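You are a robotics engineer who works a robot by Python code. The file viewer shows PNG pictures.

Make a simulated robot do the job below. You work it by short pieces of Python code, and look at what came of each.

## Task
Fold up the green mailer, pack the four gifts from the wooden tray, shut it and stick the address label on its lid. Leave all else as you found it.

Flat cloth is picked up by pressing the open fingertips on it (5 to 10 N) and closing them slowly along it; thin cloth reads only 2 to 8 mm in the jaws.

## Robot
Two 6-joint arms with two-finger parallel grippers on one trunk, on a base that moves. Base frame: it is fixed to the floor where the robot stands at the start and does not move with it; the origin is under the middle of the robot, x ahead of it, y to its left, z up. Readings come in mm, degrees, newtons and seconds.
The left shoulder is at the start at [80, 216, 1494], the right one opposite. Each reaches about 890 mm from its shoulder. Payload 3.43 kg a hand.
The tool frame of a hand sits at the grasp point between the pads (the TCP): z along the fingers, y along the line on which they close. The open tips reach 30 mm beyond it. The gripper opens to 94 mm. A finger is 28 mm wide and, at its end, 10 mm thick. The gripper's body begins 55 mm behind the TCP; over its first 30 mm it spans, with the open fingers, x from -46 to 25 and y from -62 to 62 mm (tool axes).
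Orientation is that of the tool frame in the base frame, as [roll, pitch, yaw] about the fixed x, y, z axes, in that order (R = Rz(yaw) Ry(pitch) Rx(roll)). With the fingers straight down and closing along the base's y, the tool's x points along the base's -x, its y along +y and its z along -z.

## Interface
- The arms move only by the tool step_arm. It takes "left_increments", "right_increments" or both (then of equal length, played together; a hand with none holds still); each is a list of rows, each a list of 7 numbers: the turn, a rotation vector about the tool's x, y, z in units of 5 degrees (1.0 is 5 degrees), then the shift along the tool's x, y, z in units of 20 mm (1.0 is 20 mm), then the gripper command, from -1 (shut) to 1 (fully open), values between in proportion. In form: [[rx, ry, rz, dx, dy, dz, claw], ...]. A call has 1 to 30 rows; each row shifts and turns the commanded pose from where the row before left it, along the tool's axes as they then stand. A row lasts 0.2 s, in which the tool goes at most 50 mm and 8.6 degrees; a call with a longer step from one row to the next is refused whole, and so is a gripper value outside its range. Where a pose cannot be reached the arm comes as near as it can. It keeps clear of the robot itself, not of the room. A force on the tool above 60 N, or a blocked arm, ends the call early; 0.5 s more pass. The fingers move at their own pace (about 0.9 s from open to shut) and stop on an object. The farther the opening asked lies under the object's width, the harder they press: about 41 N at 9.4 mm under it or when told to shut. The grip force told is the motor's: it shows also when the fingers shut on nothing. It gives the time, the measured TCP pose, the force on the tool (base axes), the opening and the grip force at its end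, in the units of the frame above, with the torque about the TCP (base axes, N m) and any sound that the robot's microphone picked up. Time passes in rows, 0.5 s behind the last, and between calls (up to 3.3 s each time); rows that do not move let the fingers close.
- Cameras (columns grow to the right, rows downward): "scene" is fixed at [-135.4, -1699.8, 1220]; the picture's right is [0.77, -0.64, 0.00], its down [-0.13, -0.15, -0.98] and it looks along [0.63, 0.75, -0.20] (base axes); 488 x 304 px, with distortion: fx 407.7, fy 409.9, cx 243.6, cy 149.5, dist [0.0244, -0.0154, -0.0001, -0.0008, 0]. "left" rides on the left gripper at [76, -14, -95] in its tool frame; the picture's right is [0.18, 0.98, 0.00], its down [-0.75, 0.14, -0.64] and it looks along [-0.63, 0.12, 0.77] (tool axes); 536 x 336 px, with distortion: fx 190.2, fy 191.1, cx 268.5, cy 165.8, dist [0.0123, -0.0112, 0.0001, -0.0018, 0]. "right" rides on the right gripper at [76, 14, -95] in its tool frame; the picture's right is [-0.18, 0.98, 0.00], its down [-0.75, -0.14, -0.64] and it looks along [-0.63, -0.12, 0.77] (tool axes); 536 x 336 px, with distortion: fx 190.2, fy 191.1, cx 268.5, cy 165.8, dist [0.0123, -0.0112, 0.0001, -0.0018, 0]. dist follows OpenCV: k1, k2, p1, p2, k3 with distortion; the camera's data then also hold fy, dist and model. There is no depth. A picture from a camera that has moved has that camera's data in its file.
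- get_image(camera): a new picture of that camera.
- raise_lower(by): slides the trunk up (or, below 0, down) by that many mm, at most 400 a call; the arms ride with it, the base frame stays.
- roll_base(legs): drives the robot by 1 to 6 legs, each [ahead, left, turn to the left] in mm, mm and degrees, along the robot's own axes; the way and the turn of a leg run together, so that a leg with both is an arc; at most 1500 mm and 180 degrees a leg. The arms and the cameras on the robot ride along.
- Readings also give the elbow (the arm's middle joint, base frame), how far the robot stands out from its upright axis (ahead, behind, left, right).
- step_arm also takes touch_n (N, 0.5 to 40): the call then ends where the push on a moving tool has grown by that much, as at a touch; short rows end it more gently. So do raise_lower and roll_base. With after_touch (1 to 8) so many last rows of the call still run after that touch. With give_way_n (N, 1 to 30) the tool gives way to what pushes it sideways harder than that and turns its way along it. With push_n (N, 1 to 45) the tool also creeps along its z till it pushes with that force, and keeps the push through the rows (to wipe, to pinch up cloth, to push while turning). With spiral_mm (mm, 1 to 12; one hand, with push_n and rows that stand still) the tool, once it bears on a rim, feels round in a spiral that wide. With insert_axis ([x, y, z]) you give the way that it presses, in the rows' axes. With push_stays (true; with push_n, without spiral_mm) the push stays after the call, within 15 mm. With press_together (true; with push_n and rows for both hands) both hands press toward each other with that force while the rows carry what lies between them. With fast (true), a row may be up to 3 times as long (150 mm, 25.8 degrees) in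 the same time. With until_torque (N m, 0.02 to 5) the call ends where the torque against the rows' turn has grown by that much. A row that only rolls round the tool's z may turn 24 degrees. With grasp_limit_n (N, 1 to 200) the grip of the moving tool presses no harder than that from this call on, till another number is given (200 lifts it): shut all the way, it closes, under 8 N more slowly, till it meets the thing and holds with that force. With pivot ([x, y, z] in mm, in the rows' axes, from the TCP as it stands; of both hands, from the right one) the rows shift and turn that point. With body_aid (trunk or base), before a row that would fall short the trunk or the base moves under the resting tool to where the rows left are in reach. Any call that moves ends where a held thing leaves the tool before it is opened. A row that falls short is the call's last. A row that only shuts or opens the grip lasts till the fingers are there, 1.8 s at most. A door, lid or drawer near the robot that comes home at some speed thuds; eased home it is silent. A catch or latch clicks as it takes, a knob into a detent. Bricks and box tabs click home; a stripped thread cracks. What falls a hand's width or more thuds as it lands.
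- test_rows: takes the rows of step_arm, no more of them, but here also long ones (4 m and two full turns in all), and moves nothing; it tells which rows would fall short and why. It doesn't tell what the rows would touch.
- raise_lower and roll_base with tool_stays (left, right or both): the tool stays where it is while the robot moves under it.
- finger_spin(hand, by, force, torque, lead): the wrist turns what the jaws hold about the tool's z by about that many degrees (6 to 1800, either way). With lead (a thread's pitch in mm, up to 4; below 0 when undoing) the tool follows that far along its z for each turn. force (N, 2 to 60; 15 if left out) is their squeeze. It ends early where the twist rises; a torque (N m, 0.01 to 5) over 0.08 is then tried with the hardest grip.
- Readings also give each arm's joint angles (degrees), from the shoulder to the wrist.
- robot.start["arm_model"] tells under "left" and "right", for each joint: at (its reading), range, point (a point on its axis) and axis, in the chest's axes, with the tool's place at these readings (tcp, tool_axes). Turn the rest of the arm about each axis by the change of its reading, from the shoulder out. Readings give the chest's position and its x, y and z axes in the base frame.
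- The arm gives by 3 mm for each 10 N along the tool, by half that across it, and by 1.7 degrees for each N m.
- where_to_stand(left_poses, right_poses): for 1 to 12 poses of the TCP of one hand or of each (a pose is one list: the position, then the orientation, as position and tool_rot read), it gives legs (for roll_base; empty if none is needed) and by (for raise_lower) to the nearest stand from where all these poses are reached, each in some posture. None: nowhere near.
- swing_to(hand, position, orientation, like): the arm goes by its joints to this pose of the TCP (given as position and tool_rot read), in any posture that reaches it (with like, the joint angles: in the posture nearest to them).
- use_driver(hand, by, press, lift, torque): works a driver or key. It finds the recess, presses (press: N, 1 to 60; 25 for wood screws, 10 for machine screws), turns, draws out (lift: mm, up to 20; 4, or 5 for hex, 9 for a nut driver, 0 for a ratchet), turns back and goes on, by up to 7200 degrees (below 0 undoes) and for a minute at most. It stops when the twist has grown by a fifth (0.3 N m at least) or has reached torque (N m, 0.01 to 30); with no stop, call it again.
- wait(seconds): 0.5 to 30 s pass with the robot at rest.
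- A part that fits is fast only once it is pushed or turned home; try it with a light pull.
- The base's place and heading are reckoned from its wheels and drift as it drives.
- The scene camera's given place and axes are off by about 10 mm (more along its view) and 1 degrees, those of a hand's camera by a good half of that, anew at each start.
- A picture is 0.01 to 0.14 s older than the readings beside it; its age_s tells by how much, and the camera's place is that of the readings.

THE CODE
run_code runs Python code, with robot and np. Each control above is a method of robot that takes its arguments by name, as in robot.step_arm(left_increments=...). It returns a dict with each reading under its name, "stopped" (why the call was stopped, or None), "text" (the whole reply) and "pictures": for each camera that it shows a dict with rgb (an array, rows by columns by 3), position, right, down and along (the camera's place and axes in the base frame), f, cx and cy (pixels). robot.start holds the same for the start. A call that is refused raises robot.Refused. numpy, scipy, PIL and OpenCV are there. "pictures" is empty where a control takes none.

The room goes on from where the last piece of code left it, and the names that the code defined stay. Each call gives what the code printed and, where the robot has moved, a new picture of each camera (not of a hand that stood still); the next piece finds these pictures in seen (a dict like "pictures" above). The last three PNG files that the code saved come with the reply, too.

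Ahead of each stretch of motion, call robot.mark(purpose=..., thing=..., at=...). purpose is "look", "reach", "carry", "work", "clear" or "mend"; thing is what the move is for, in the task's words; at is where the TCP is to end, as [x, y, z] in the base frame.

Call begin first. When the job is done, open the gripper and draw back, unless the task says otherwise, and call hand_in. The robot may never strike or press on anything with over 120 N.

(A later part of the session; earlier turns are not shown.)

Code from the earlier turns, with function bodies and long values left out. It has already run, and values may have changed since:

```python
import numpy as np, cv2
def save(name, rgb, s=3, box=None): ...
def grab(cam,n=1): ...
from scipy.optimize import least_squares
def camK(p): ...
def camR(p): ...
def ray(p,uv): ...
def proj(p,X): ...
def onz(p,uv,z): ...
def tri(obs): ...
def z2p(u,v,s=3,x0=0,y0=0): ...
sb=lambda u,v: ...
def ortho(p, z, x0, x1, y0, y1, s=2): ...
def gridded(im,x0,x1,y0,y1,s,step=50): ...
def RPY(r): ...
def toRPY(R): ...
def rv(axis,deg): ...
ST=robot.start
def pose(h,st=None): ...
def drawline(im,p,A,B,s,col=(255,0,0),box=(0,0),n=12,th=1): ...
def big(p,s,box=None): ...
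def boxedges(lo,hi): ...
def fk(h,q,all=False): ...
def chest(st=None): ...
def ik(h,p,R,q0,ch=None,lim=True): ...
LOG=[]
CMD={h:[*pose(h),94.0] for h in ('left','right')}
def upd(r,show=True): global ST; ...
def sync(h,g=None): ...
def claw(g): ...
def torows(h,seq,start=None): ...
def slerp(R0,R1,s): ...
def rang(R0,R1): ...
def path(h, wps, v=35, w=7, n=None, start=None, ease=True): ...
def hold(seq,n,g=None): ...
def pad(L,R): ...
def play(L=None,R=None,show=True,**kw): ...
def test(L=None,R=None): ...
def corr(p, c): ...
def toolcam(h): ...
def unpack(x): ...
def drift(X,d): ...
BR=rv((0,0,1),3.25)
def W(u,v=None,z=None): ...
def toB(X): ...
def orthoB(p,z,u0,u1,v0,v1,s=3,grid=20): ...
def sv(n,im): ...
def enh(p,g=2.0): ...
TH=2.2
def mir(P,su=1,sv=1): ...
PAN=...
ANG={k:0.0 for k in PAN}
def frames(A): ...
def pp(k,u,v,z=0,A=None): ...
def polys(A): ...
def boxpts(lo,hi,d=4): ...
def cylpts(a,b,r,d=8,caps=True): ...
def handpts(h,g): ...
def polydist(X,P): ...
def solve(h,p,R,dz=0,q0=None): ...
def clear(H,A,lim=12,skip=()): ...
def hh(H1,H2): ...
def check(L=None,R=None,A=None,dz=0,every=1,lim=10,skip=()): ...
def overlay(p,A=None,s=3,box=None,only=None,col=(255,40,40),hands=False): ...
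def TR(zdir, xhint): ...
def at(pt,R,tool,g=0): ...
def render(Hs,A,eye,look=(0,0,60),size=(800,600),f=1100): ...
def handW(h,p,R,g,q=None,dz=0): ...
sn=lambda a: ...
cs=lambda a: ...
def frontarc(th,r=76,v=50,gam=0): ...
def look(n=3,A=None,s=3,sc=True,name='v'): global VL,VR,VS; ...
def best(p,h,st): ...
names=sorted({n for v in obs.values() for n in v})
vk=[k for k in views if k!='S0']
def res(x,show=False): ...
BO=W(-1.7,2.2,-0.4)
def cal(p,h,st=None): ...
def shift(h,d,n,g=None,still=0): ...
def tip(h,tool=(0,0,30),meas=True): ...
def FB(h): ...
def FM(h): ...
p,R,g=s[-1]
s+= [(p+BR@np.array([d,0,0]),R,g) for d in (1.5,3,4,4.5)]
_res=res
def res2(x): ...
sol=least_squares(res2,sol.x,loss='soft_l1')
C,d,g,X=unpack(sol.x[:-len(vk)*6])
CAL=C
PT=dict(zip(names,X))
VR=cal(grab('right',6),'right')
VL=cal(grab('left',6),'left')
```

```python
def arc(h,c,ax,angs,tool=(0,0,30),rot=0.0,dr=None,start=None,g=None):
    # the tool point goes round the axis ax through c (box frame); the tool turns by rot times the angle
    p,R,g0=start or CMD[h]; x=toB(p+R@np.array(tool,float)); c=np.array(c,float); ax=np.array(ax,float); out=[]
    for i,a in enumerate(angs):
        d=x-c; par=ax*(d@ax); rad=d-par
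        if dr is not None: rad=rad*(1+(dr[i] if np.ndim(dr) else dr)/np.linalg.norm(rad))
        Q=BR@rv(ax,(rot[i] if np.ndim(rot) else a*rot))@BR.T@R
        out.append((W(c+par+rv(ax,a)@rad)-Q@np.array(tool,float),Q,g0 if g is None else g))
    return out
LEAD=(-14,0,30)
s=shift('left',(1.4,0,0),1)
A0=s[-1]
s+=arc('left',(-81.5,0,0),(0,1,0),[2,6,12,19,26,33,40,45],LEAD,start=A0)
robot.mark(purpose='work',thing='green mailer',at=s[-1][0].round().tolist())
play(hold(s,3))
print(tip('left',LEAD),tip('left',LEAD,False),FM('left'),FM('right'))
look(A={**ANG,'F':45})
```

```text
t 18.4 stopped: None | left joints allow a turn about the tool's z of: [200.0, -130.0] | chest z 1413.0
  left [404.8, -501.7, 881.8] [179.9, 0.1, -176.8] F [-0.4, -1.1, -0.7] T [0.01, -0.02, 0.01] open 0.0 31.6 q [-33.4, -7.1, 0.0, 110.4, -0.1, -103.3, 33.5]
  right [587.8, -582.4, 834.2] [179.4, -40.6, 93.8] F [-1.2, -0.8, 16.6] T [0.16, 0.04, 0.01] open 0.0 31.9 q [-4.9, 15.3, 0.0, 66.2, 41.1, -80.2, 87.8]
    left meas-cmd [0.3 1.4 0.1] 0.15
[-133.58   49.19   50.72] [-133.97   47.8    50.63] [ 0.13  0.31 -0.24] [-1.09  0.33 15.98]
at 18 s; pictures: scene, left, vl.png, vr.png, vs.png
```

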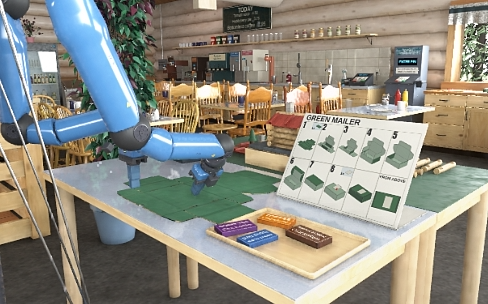

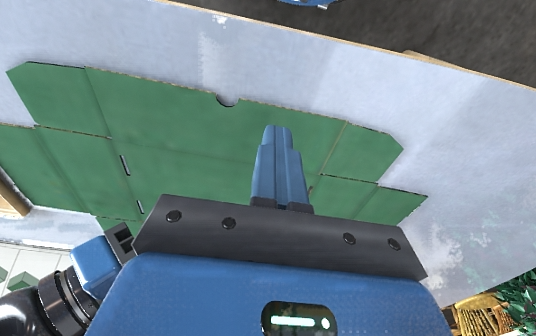

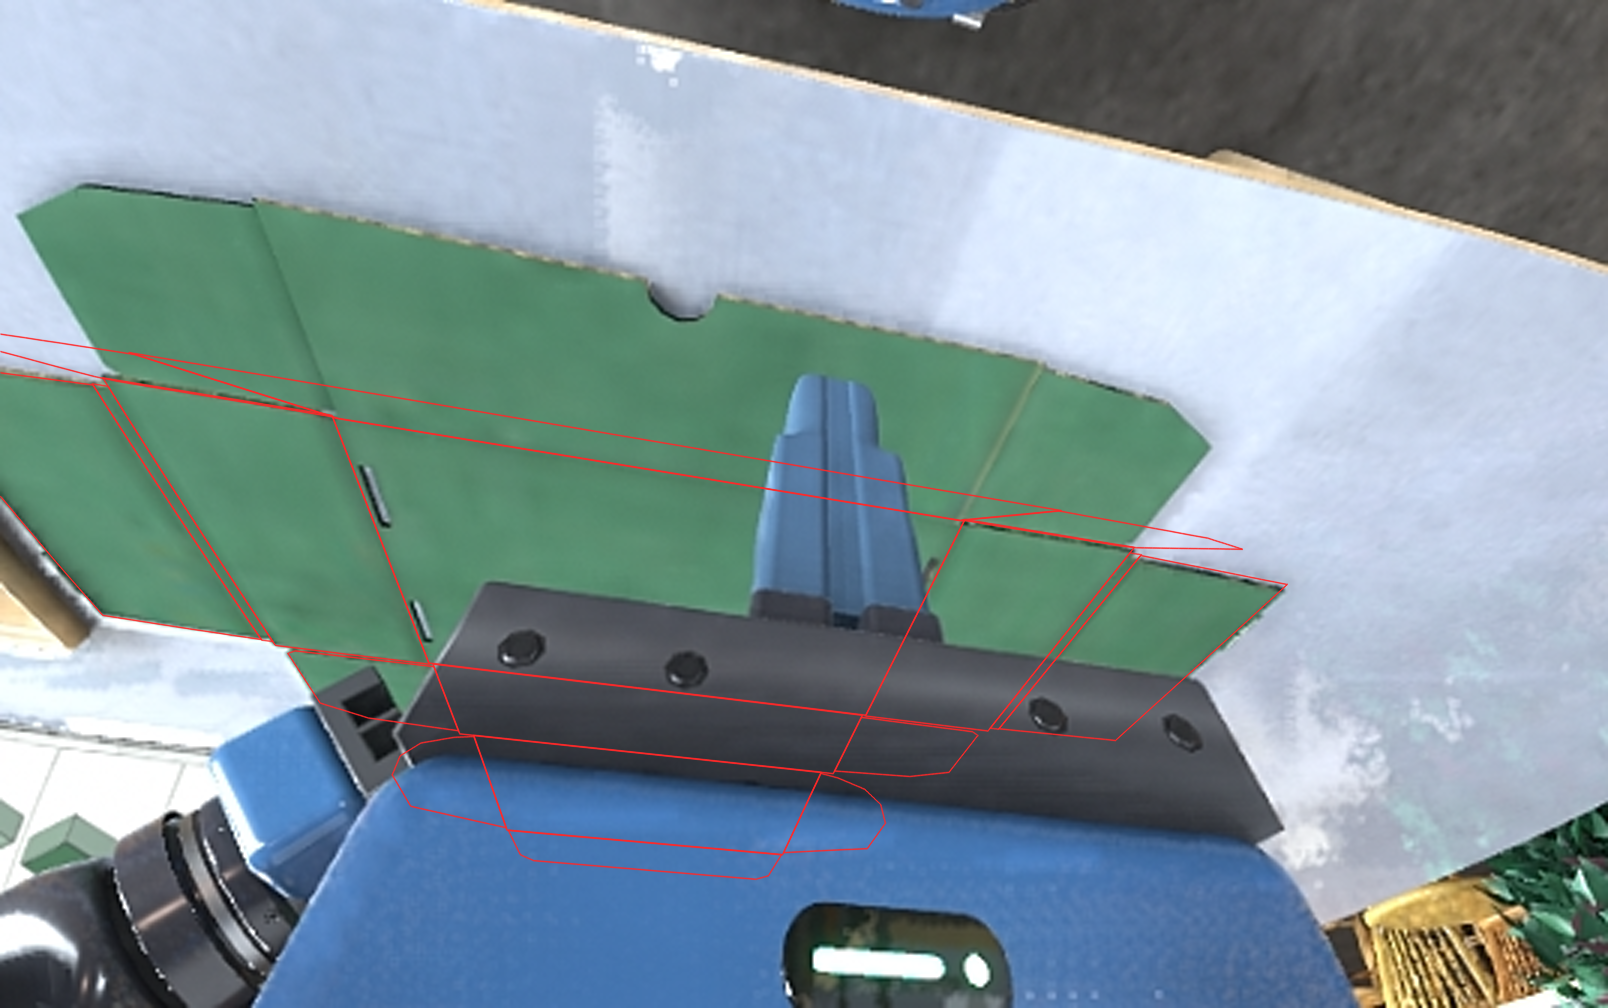

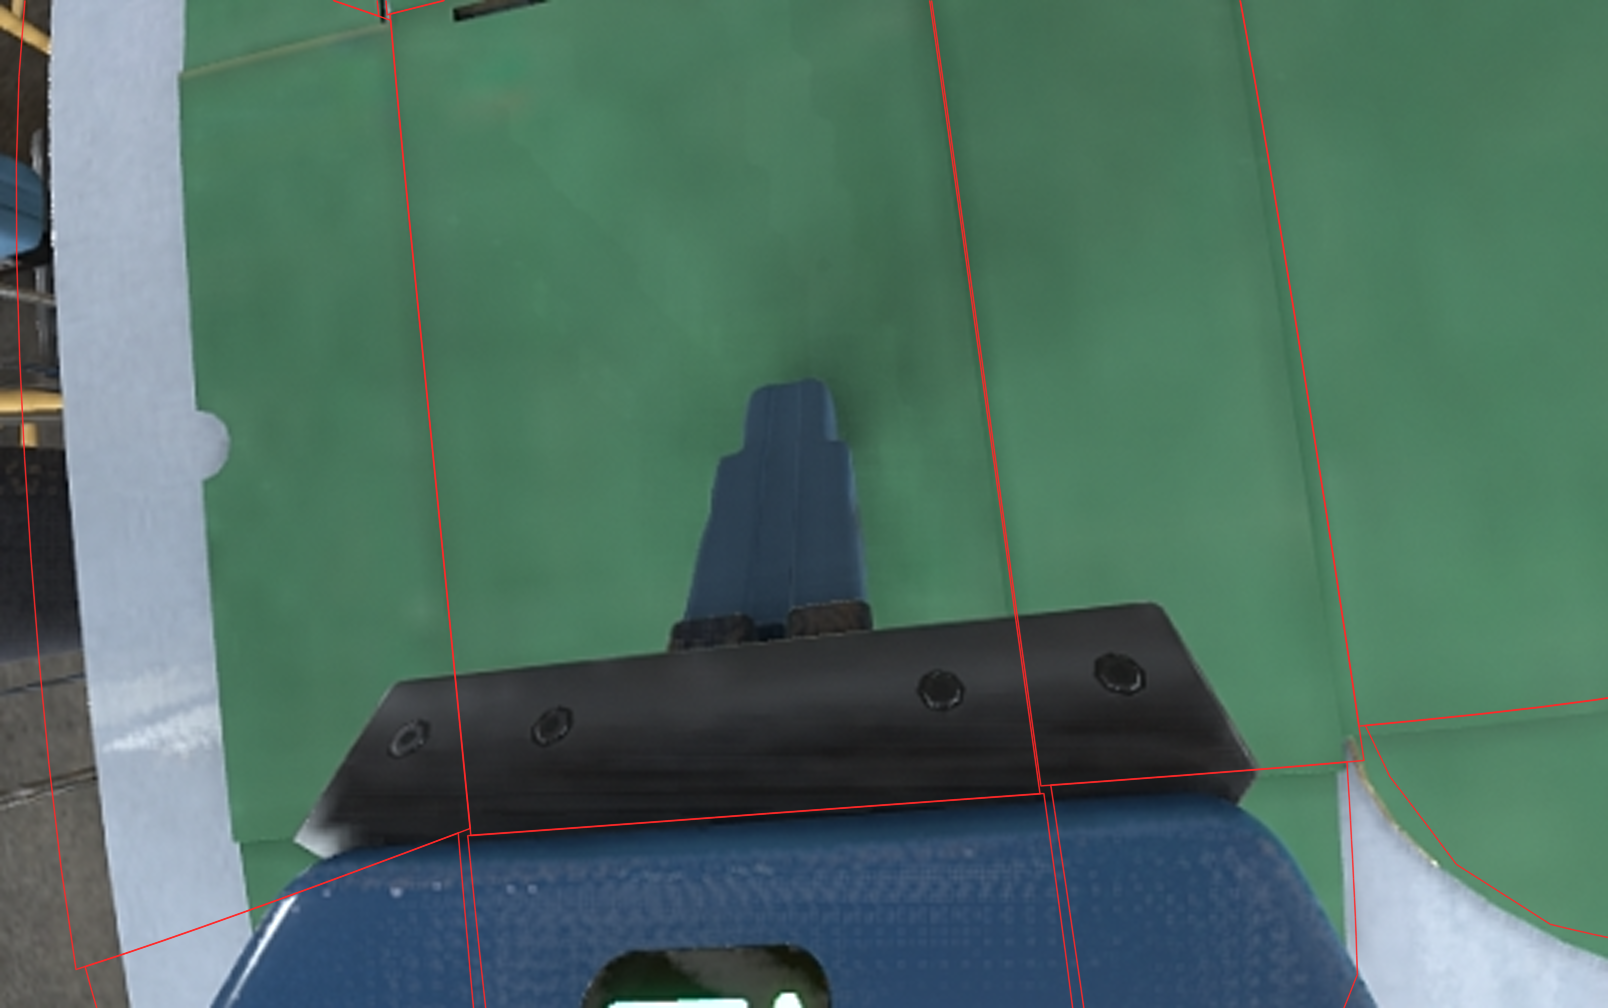

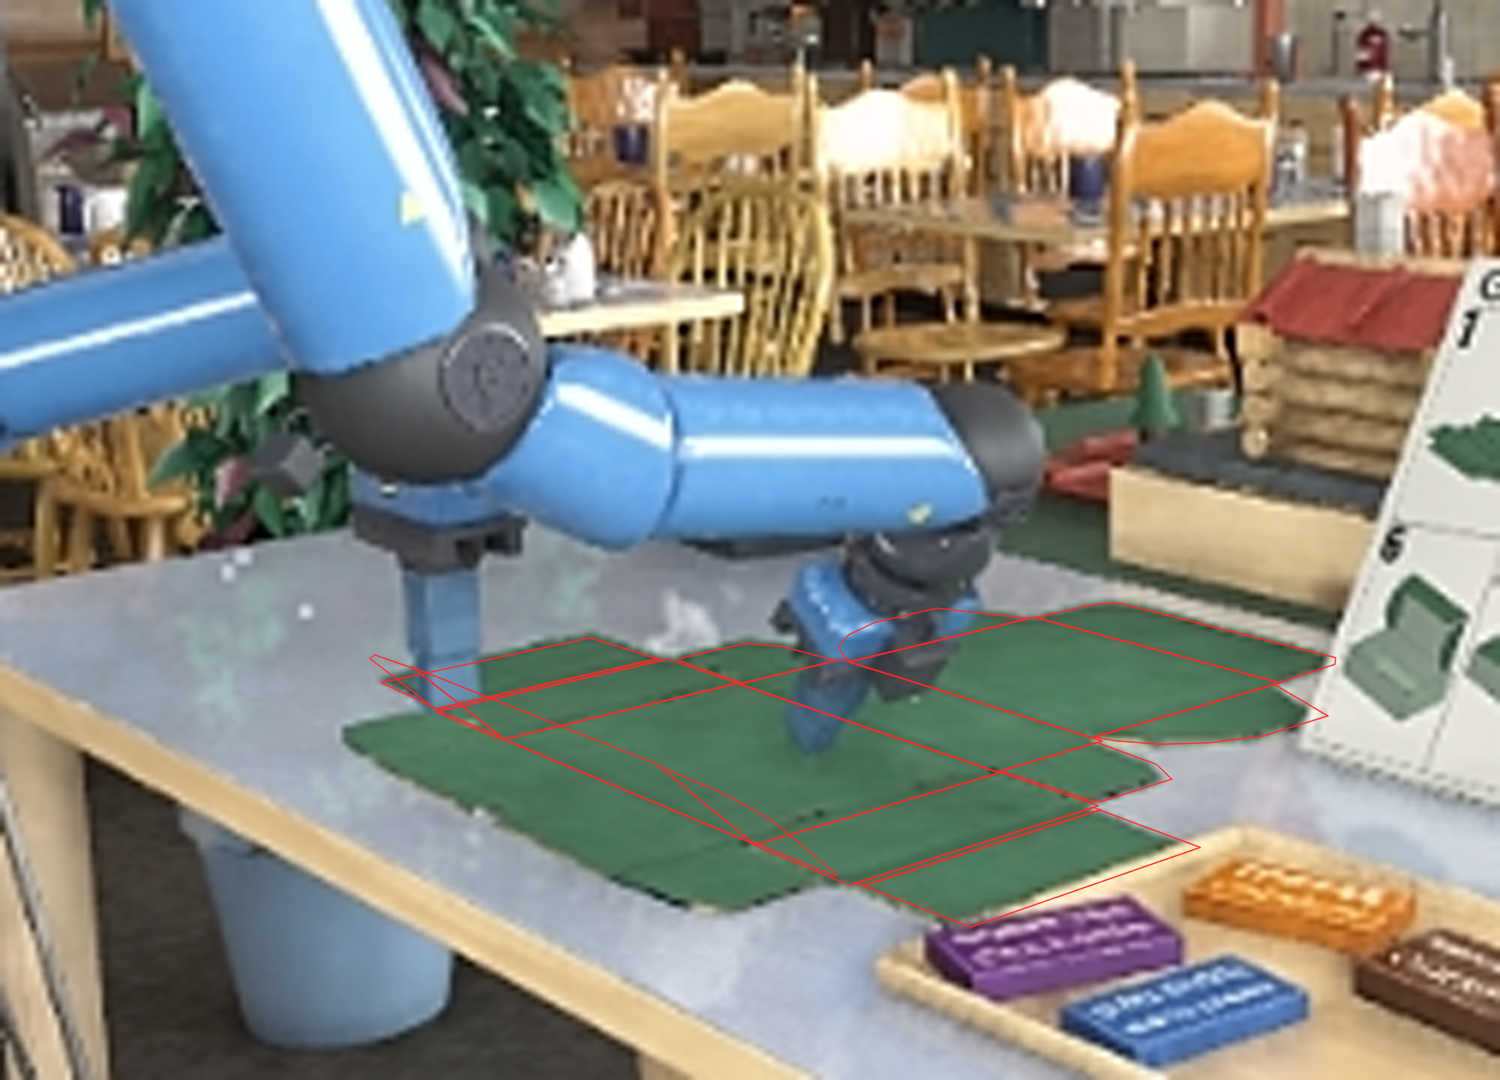

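```python
def fitang(obsl,keys,A=None,posefit=False,show=True):
    # obsl: list of (cam,panel,(u,v[,z]),pixel)
    A=dict(A or ANG)
    def f(x):
        a={**A,**dict(zip(keys,x))}; r=[]
        for p,k,uv,px in obsl:
            X=pp(k,*uv,A=a)
            if posefit: X=rv((0,0,1),x[-1])@X+[x[-3],x[-2],0]
            r.append(proj(p,W(X))[0]-px)
        return np.ravel(r)
    s=least_squares(f,[A[k] for k in keys]+([0,0,0] if posefit else []),loss='soft_l1')
    if show: print(dict(zip(keys,np.round(s.x,1).tolist())),'pose',s.x[-3:] if posefit else '','rms',np.sqrt(np.mean(s.fun**2)).round(2),np.round(s.fun,1))
    return s.x
t=TH/2
fitang([(VL,'F',(-157,-122.5,t),z2p(256,201)),(VL,'F',(-157,122.5,t),z2p(1043,363)),(VL,'floor',(-59.7,-119.3,t),z2p(366,466)),(VL,'floor',(-26.8,-119.3,t),z2p(386,525)),(VL,'floor',(58,-119.3,t),z2p(428,640)),(VL,'Li',(-74.7,284.5,t),z2p(1284,588)),
(VR,'F',(-157,122.5,t),z2p(179,73)),(VR,'F',(-157,-122.5,t),z2p(233,841)),(VR,'floor',(-59.7,119.3,t),z2p(453,15))],['F'],posefit=True)
sv('a',overlay(VL,s=6,box=(70,50,340,150)));sv('b',overlay(VS,s=12,box=(105,175,225,232)))
```

```text
{'F': 0.3} pose [ 0.61  0.16 -0.28] rms 0.7 [-0.4 -0.4  0.  -0.3 -0.9 -0.2 -0.3  0.  -0.   0.4  0.5  0.1  0.2 -1.3  0.9  0.5  0.2 -2.1]
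at 18 s; pictures: a.png, b.png
```

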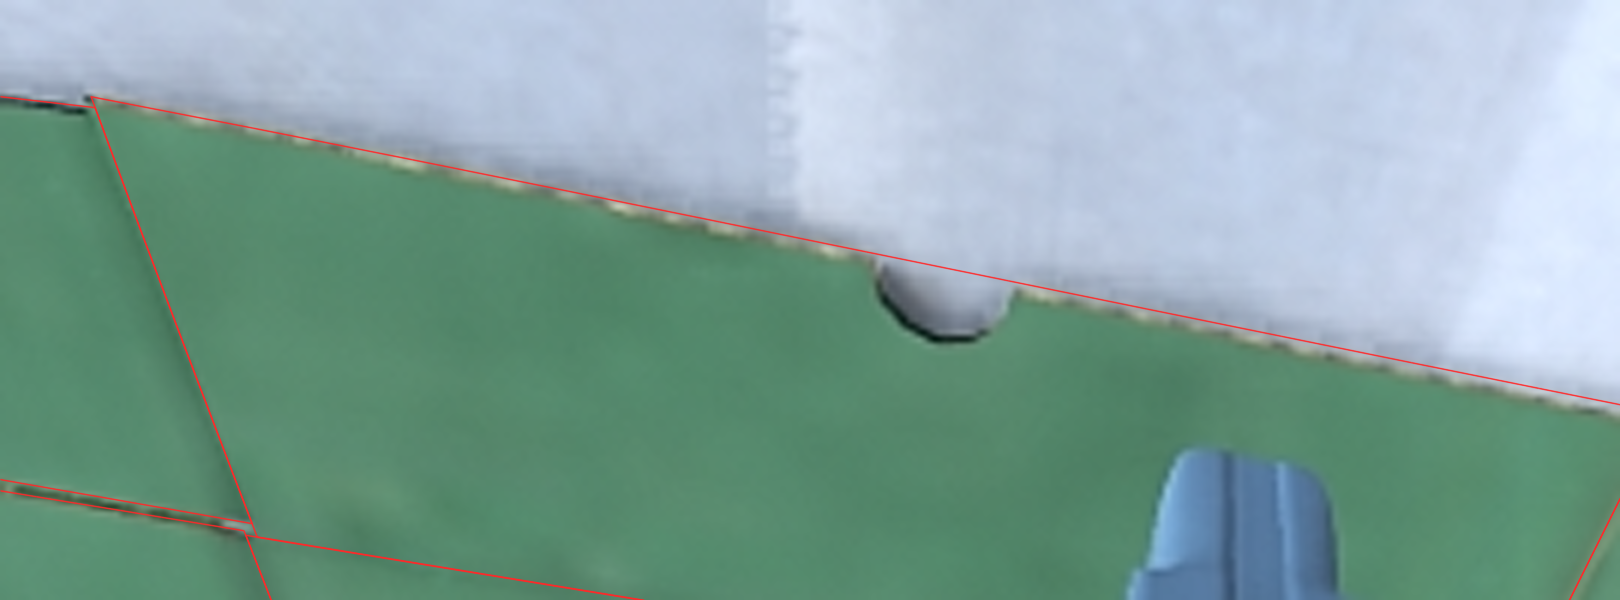

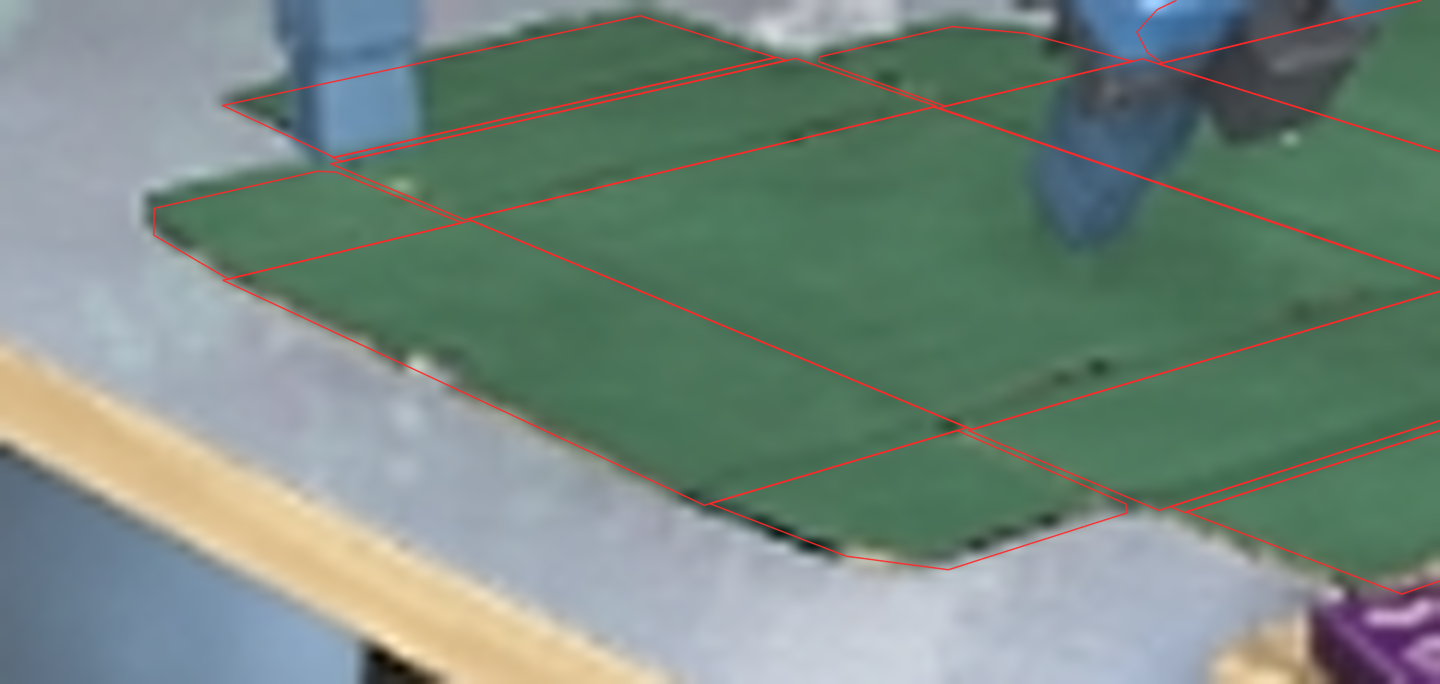

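```python
def moveB(du,dv,dth):
    global BO,BR
    BO=W(du,dv,0); BR=BR@rv((0,0,1),dth)
moveB(0.6,0.1,-0.25)
RP=TR((sn(2),0,-cs(2)),(0,1,0)); PADM=(0,-47,30)
Lp=path('left',[at((-160,50,22),RP,PADM,94),at((-160,50,2),RP,PADM,94)],n=12,w=8.3)
Lp=Lp+[at((-160,50,z),RP,PADM,94) for z in (0.3,-1.0)]
Rp=shift('right',(-0.4,0,-2.8),4)
check(Lp,None,every=3,lim=15); print(np.abs(np.array(torows('left',Lp))).max(0),[round(np.linalg.norm(r[:3])*5,1) for r in torows('left',Lp)])
```

```text
0  l q[-33, -7, 110, 0, -103, 29] {} hh 117.7
3  l q[-33, -6, 107, -1, -101, 2] {} hh 121.3
6  l q[-32, -5, 105, -1, -100, -24] {} hh 111.5
9  l q[-31, -4, 103, -1, -97, -51] {} hh 91.1
12  l q[-30, -4, 98, -1, -93, -60] {'f+:floor': 2.5, 'f+:F': 13.8, 'f+:table': 4.7, 'f-:F': 1.9, 'f-:table': 1.1} hh 83.9
13  l q[-30, -4, 98, -1, -93, -60] {'f+:floor': 1.2, 'f+:F': 13.5, 'f+:table': 3.4, 'f-:F': 2.1, 'f-:table': -0.2} r q {'f+:floor': -1.0, 'f+:table': -4.3, 'f-:floor': -1.0, 'f-:table': -4.3} hh 83.9
[0.03 0.03 1.73 0.16 0.16 0.91 1.  ] [np.float64(4.3), np.float64(8.6), np.float64(8.6), np.float64(8.6), np.float64(8.6), np.float64(8.6), np.float64(8.6), np.float64(8.6), np.float64(8.6), np.float64(8.6), np.float64(8.2), np.float64(0.0), np.float64(0.0), np.float64(0.0)]
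at 18 s; pictures: none, as the robot has not moved
```

```python
Lp=path('left',[at((-160,50,22),RP,PADM,94),at((-160,50,2),RP,PADM,94)],n=13,w=8.3)+[at((-160,50,z),RP,PADM,94) for z in (0.3,-1.0)]
robot.mark(purpose='mend',thing='green mailer',at=Lp[-1][0].round().tolist())
play(hold(Lp,3),Rp)
print(tip('left',PADM),tip('left',PADM,False),FM('left'),FM('right'))
look()
```

```text
t 22.1 stopped: None | left joints allow a turn about the tool's z of: [110.0, -230.0] / right joints allow a turn about the tool's z of: [80.0, -260.0] | chest z 1412.4
  left [437.9, -496.6, 832.0] [178.0, 0.0, 93.1] F [0.9, -0.4, 3.2] T [0.01, 0.19, -0.02] open 93.8 0.1 q [-30.1, -3.9, 0.0, 98.3, -0.8, -92.7, -60.1]
  right [587.8, -582.4, 834.1] [179.4, -40.8, 93.8] F [-2.3, -0.3, 18.7] T [0.16, 0.04, 0.02] open 0.0 32.5 q [-4.9, 15.4, 0.0, 65.9, 41.3, -80.1, 87.5]
    left meas-cmd [-1.1  1.7  0.3] 0.1
    right meas-cmd [-0.7 -1.1  9.2] 0.94
[-161.04   51.68   -0.72] [-160.   50.   -1.] [-0.2   0.23  3.6 ] [-1.63  0.28 20.13]
at 22 s; pictures: scene, left, vl.png, vr.png, vs.png
```

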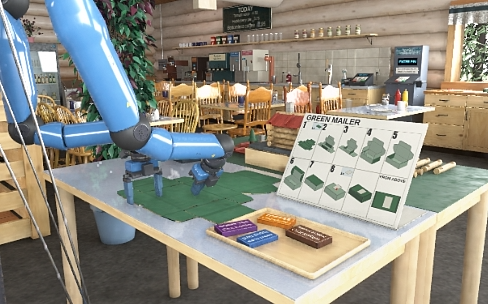

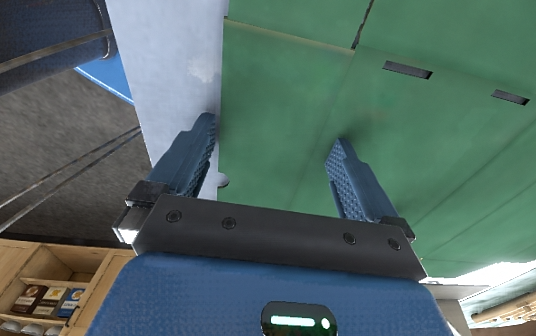

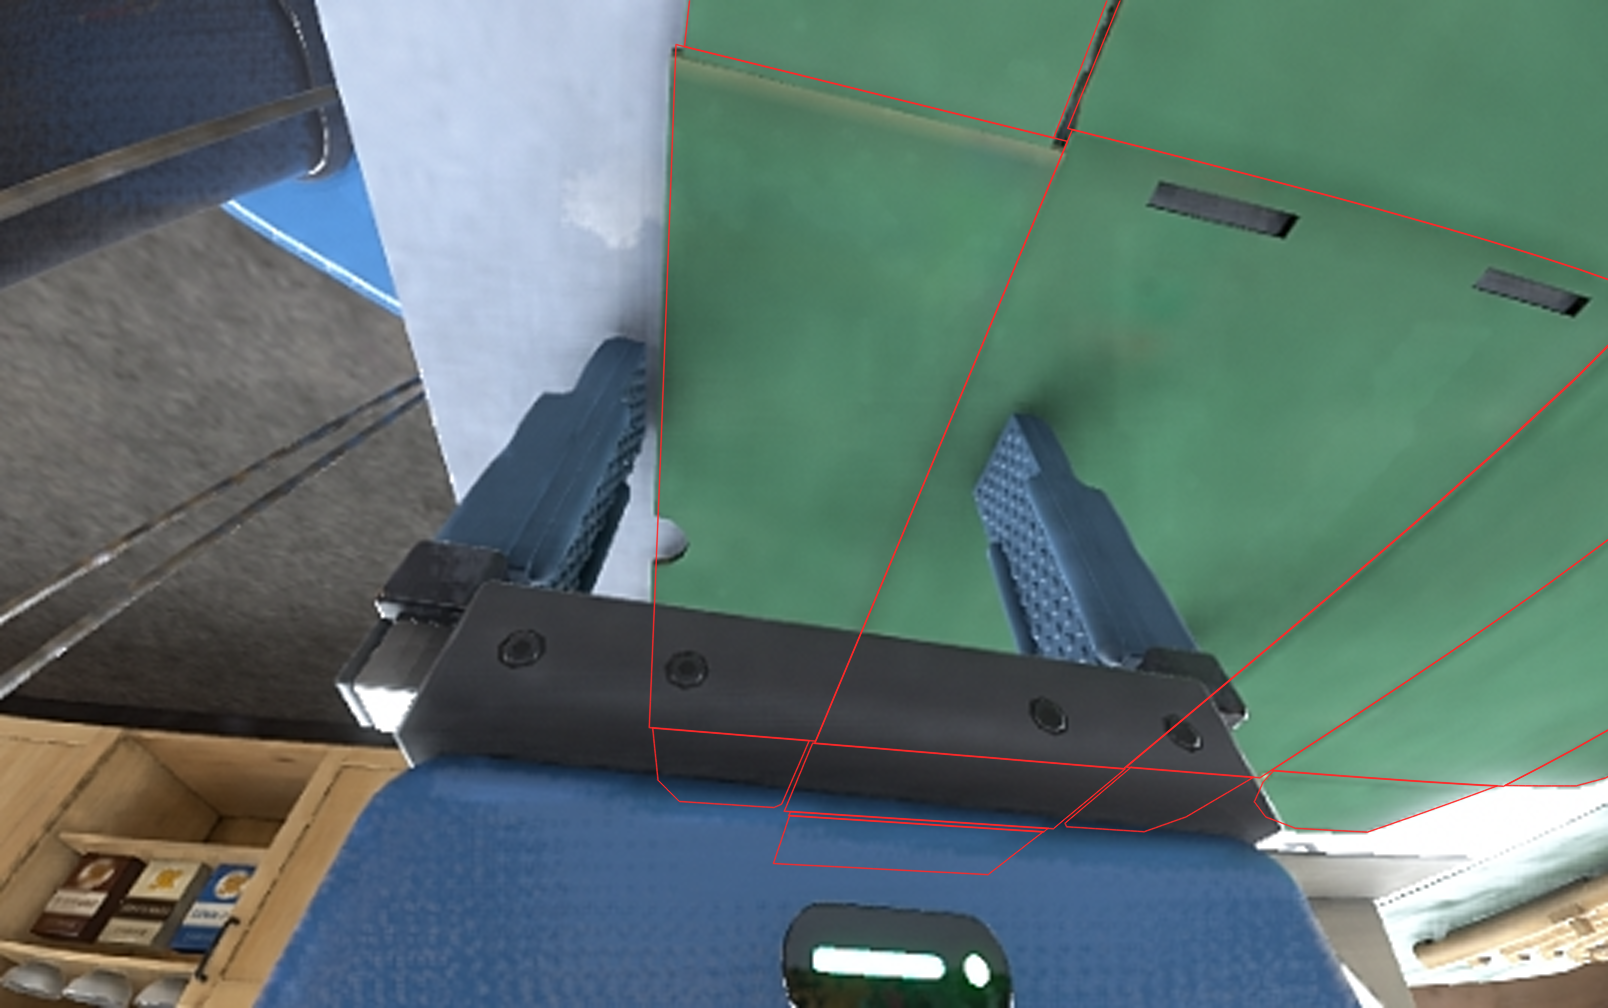

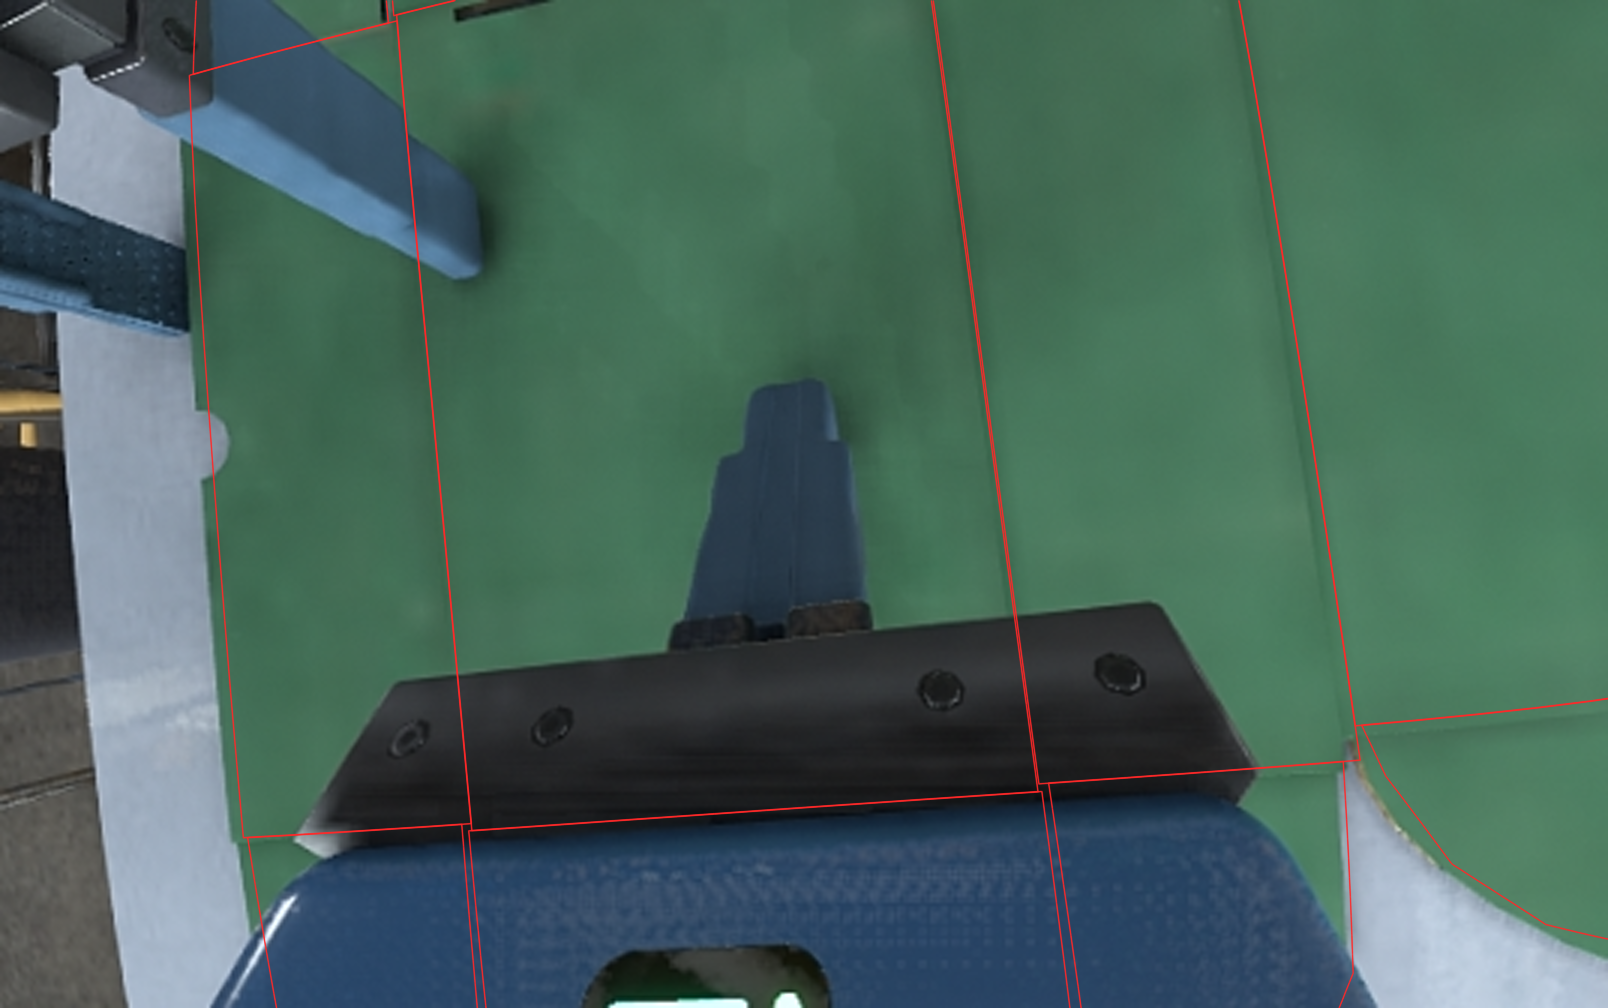

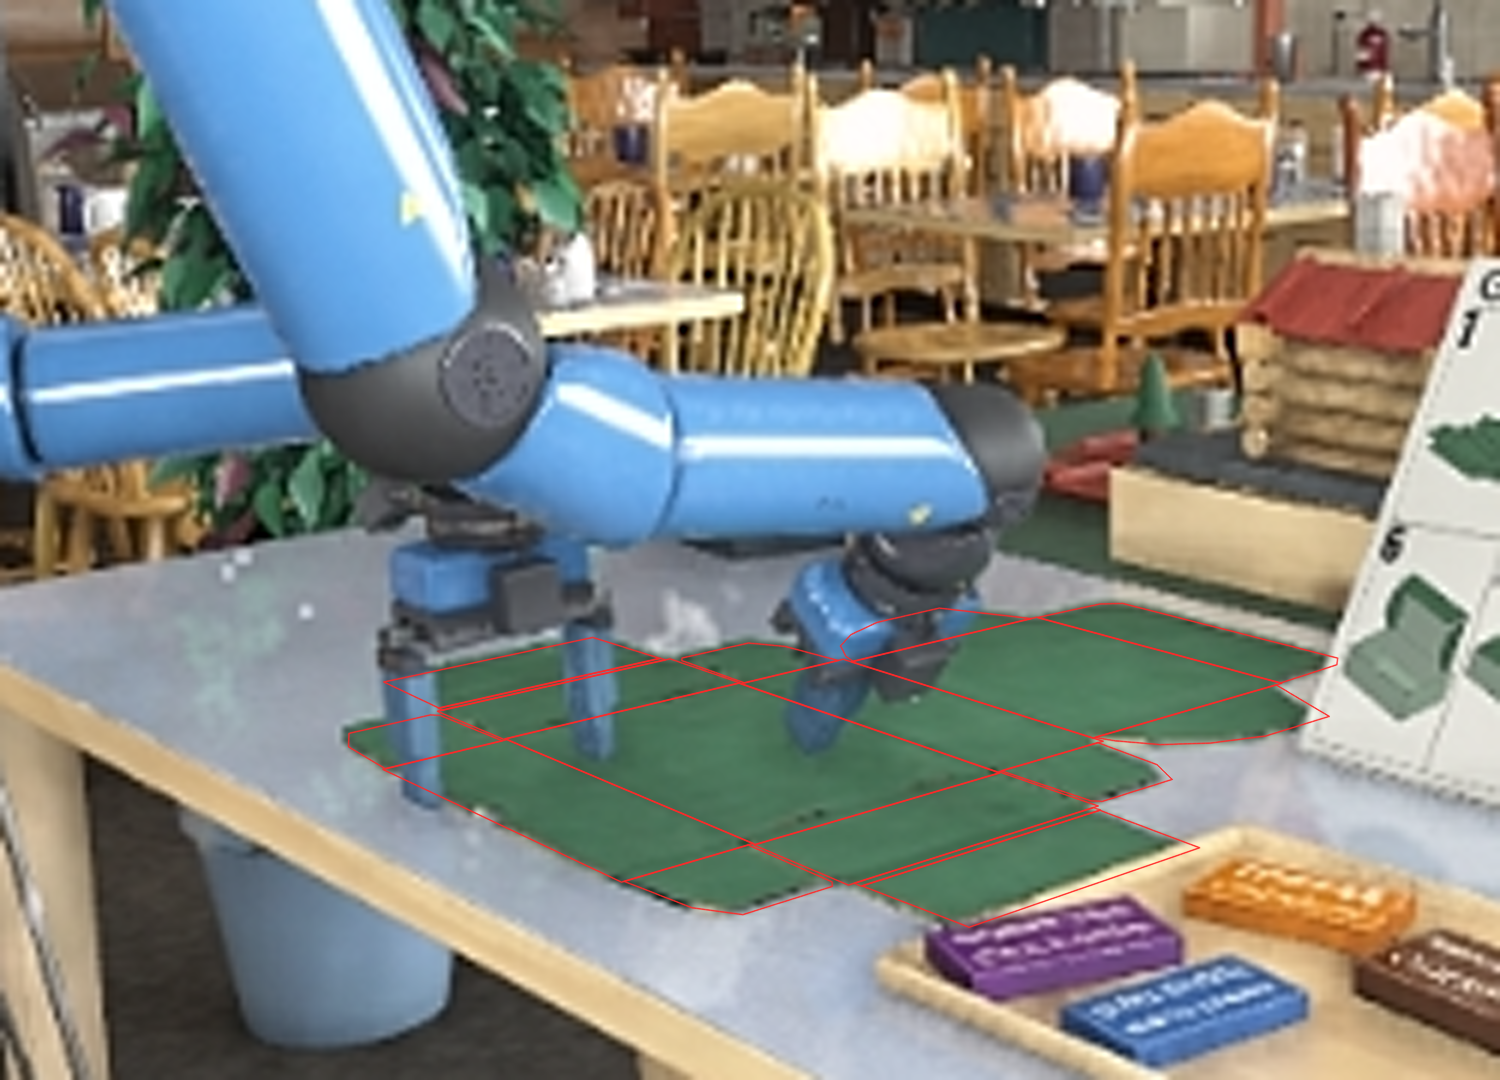

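```python
robot.mark(purpose='work',thing='green mailer',at=(CMD['left'][0]+[7,0,0]).round().tolist())
play(shift('left',(7,0,0.5),4,still=2))
print(tip('left',PADM),tip('left',PADM,False),FM('left'),FM('right'))
VL=cal(grab('left',4),'left');sv('b',overlay(VL,s=8,box=(170,70,290,200)))
```

```text
t 23.4 stopped: None | left joints allow a turn about the tool's z of: [110.0, -230.0] | chest z 1413.9
  left [441.5, -497.3, 830.6] [178.4, 0.1, 93.0] F [-8.4, 0.0, 2.0] T [0.0, 0.24, 0.0] open 93.8 1.7 q [-29.7, -3.2, 0.0, 97.4, -0.6, -92.9, -60.5]
  right [587.7, -582.4, 834.2] [179.3, -40.6, 93.9] F [-0.3, -0.5, 19.1] T [0.17, -0.01, 0.04] open 0.0 31.9 q [-4.9, 15.4, 0.0, 65.8, 41.2, -80.0, 87.5]
    left meas-cmd [-4.5  0.6 -1.6] 0.41
[-157.71   50.82   -1.8 ] [-153.    50.    -0.5] [-7.35  0.14  2.33] [ 0.24  0.21 18.44]
at 23 s; pictures: scene, left, b.png
```

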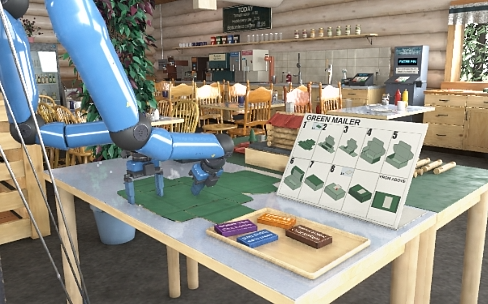

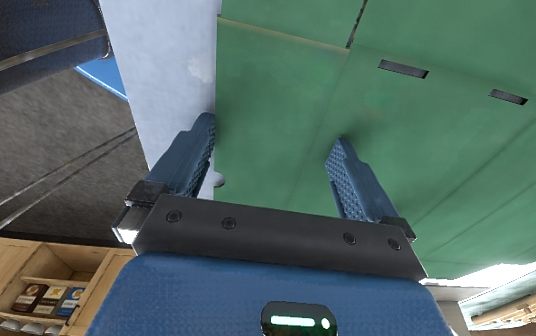

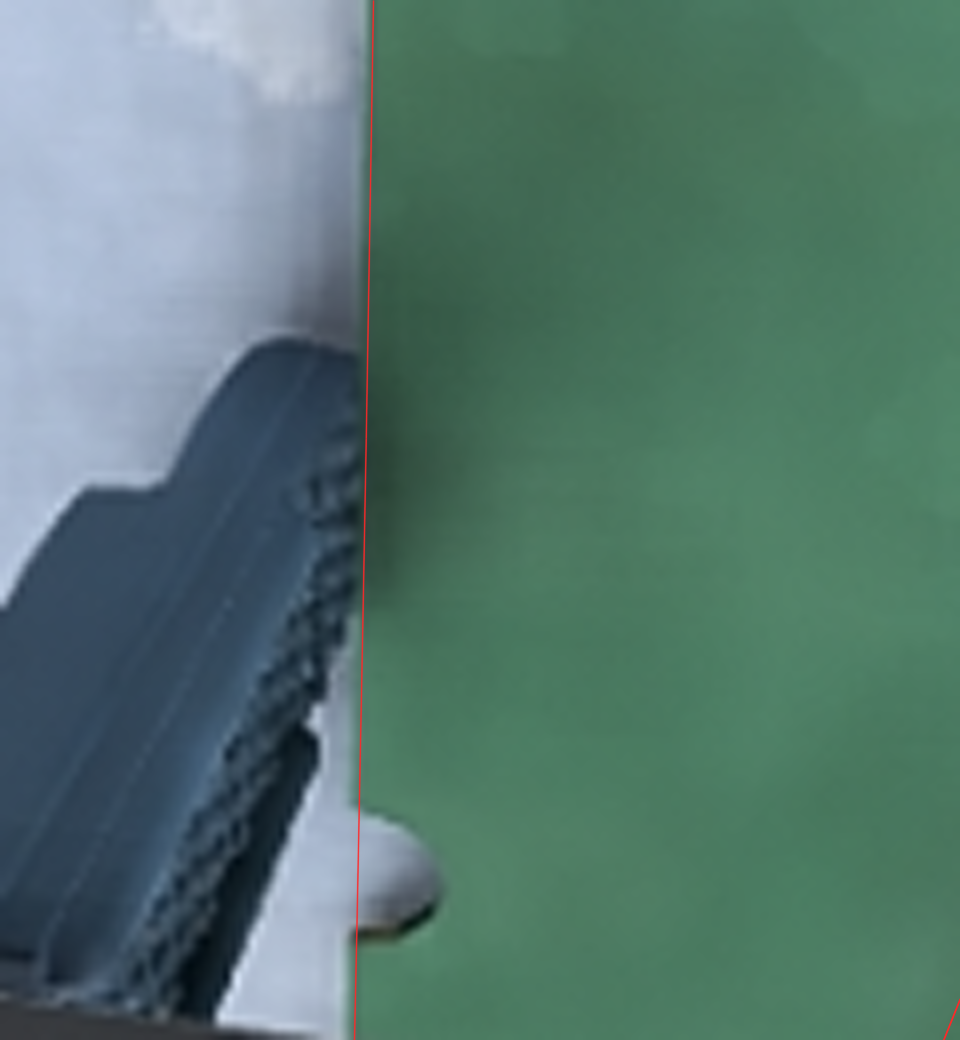

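```python
A0=shift('left',(1.0,0,0),1)[-1]
s=[A0]+arc('left',(-80.5,0,0),(0,1,0),[1.5,4,8],PADM,start=A0)
play(hold(s,3))
print(tip('left',PADM),tip('left',PADM,False),FM('left'),FM('right'))
VL=cal(grab('left',4),'left');sv('b',overlay(VL,{**ANG,'F':7},s=6,box=(170,0,400,200)))
```

```text
t 24.9 stopped: None | left joints allow a turn about the tool's z of: [110.0, -230.0] | chest z 1412.9
  left [443.2, -494.4, 840.3] [178.3, 0.0, 92.8] F [-5.9, 1.2, -1.1] T [0.04, 0.14, -0.11] open 93.8 2.4 q [-29.6, -3.1, 0.0, 98.8, -0.8, -94.3, -60.9]
  right [588.9, -582.3, 833.5] [179.3, -40.4, 93.6] F [0.8, -1.8, 18.5] T [0.11, -0.01, 0.03] open 0.0 31.7 q [-5.0, 15.4, 0.0, 66.1, 40.9, -80.0, 87.9]
    left meas-cmd [-4.4  3.5 -1.9] 0.36
[-155.8    53.84    7.82] [-151.37   50.      9.46] [-6.56  2.53 -1.35] [ 0.61 -1.73 18.54]
at 25 s; pictures: scene, left, b.png
```

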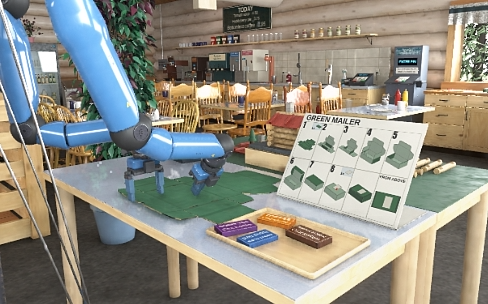

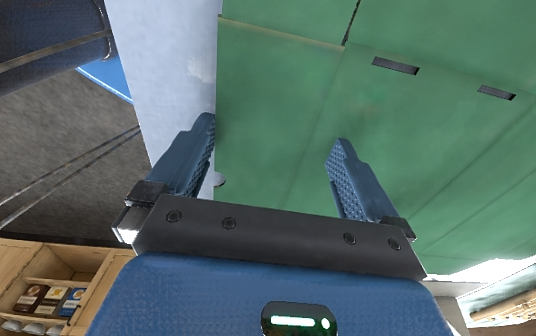

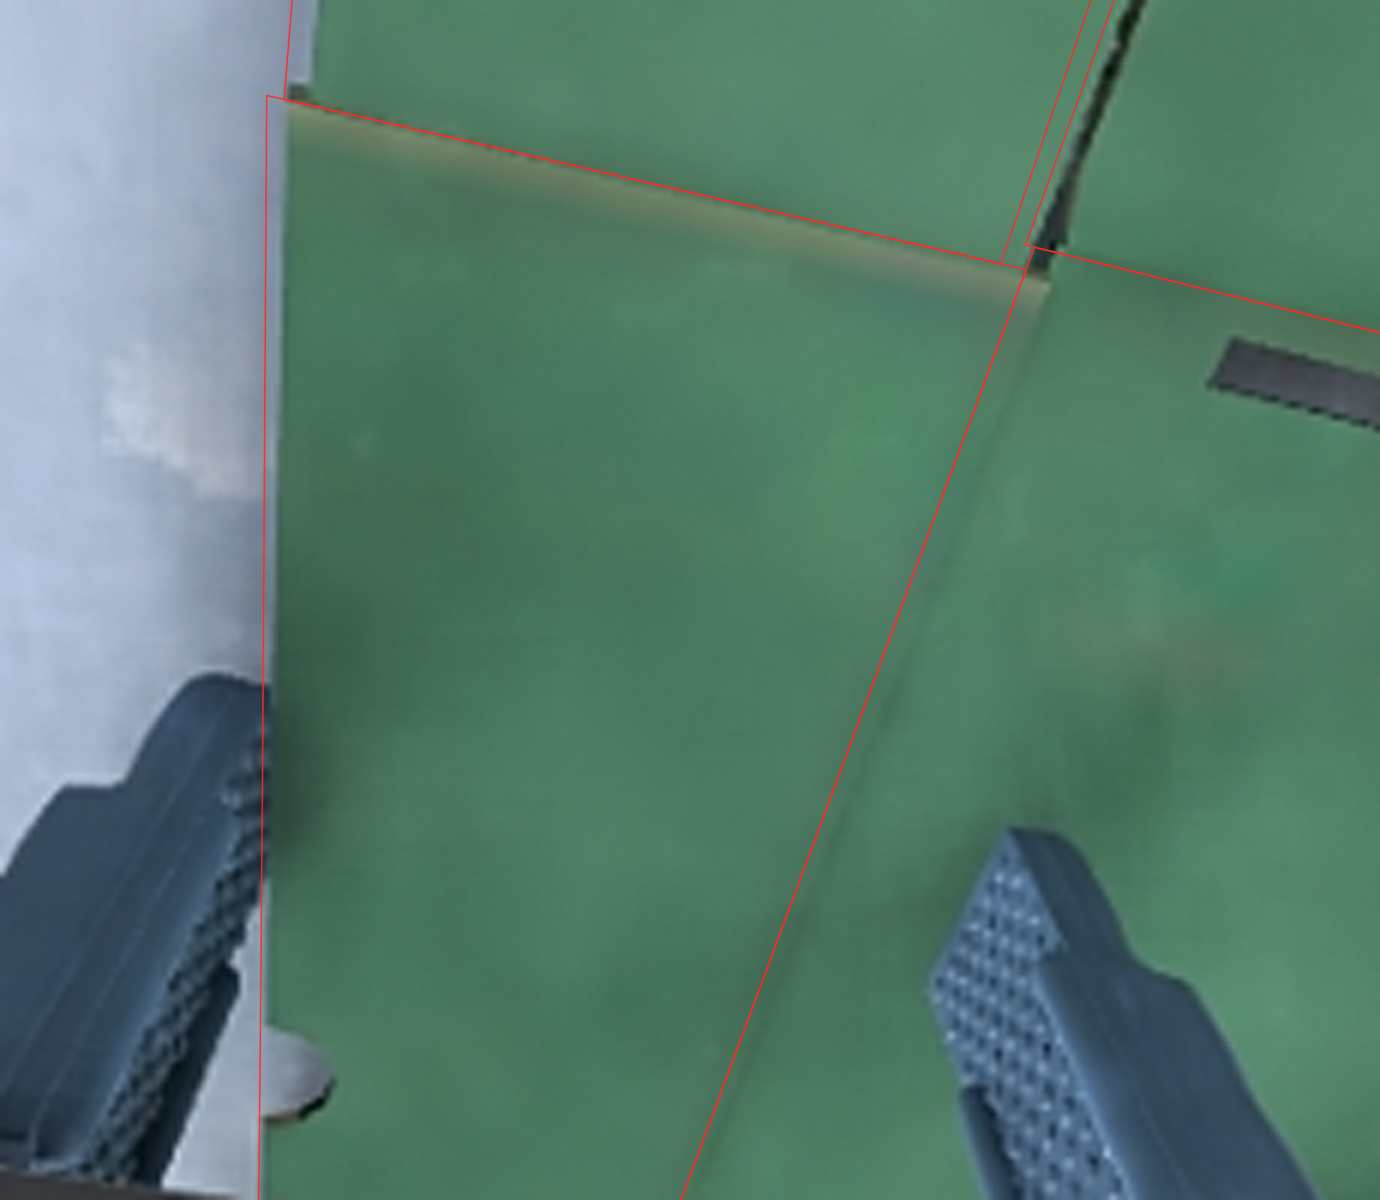

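```python
moveB(1.3,0,-0.8)
s=arc('left',(-80.5,0,0),(0,1,0),[0,0,3,7,12,16],PADM,dr=[-0.7,-1.5,-2,-2.2,-2.2,-2.2])
play(hold(s,3),shift('right',(0,0,-6),2))
print(tip('left',PADM),tip('left',PADM,False),FM('left'),FM('right'))
def rt(h,th):
    F=FM(h); return 'radial',round(-F[0]*cs(th)+F[2]*sn(th),1),'tangential',round(-F[0]*sn(th)-F[2]*cs(th),1)
x=tip('left',PADM); th=np.degrees(np.arctan2(x[2]+1,-80.5-x[0])); print(th,rt('left',th))
VL=cal(grab('left',4),'left');sv('b',overlay(VL,{**ANG,'F':th},s=6,box=(170,0,400,200)))
```

```text
t 26.8 stopped: None | left joints allow a turn about the tool's z of: [110.0, -230.0] / right joints allow a turn about the tool's z of: [80.0, -250.0] | chest z 1413.8
  left [449.1, -495.2, 858.6] [178.3, 0.0, 92.7] F [-7.6, 2.1, -1.2] T [0.01, 0.2, -0.14] open 93.8 1.7 q [-29.0, -2.0, 0.0, 101.0, -0.8, -97.7, -61.5]
  right [589.1, -582.5, 833.3] [179.1, -40.8, 93.9] F [-2.5, -1.2, 34.4] T [0.27, 0.09, -0.03] open 0.0 31.6 q [-4.8, 15.8, 0.0, 65.0, 41.5, -79.7, 87.1]
    left meas-cmd [-6.   2.4 -2.4] 0.42
    right meas-cmd [ 0.6 -1.2 14.4] 1.06
[-151.97   50.7    26.12] [-145.91   47.86   28.3 ] [-7.93  1.21 -1.21] [-2.43 -1.76 34.13]
20.778017093855226 ('radial', np.float64(7.0), 'tangential', np.float64(3.9))
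at 27 s; pictures: scene, left, b.png
```

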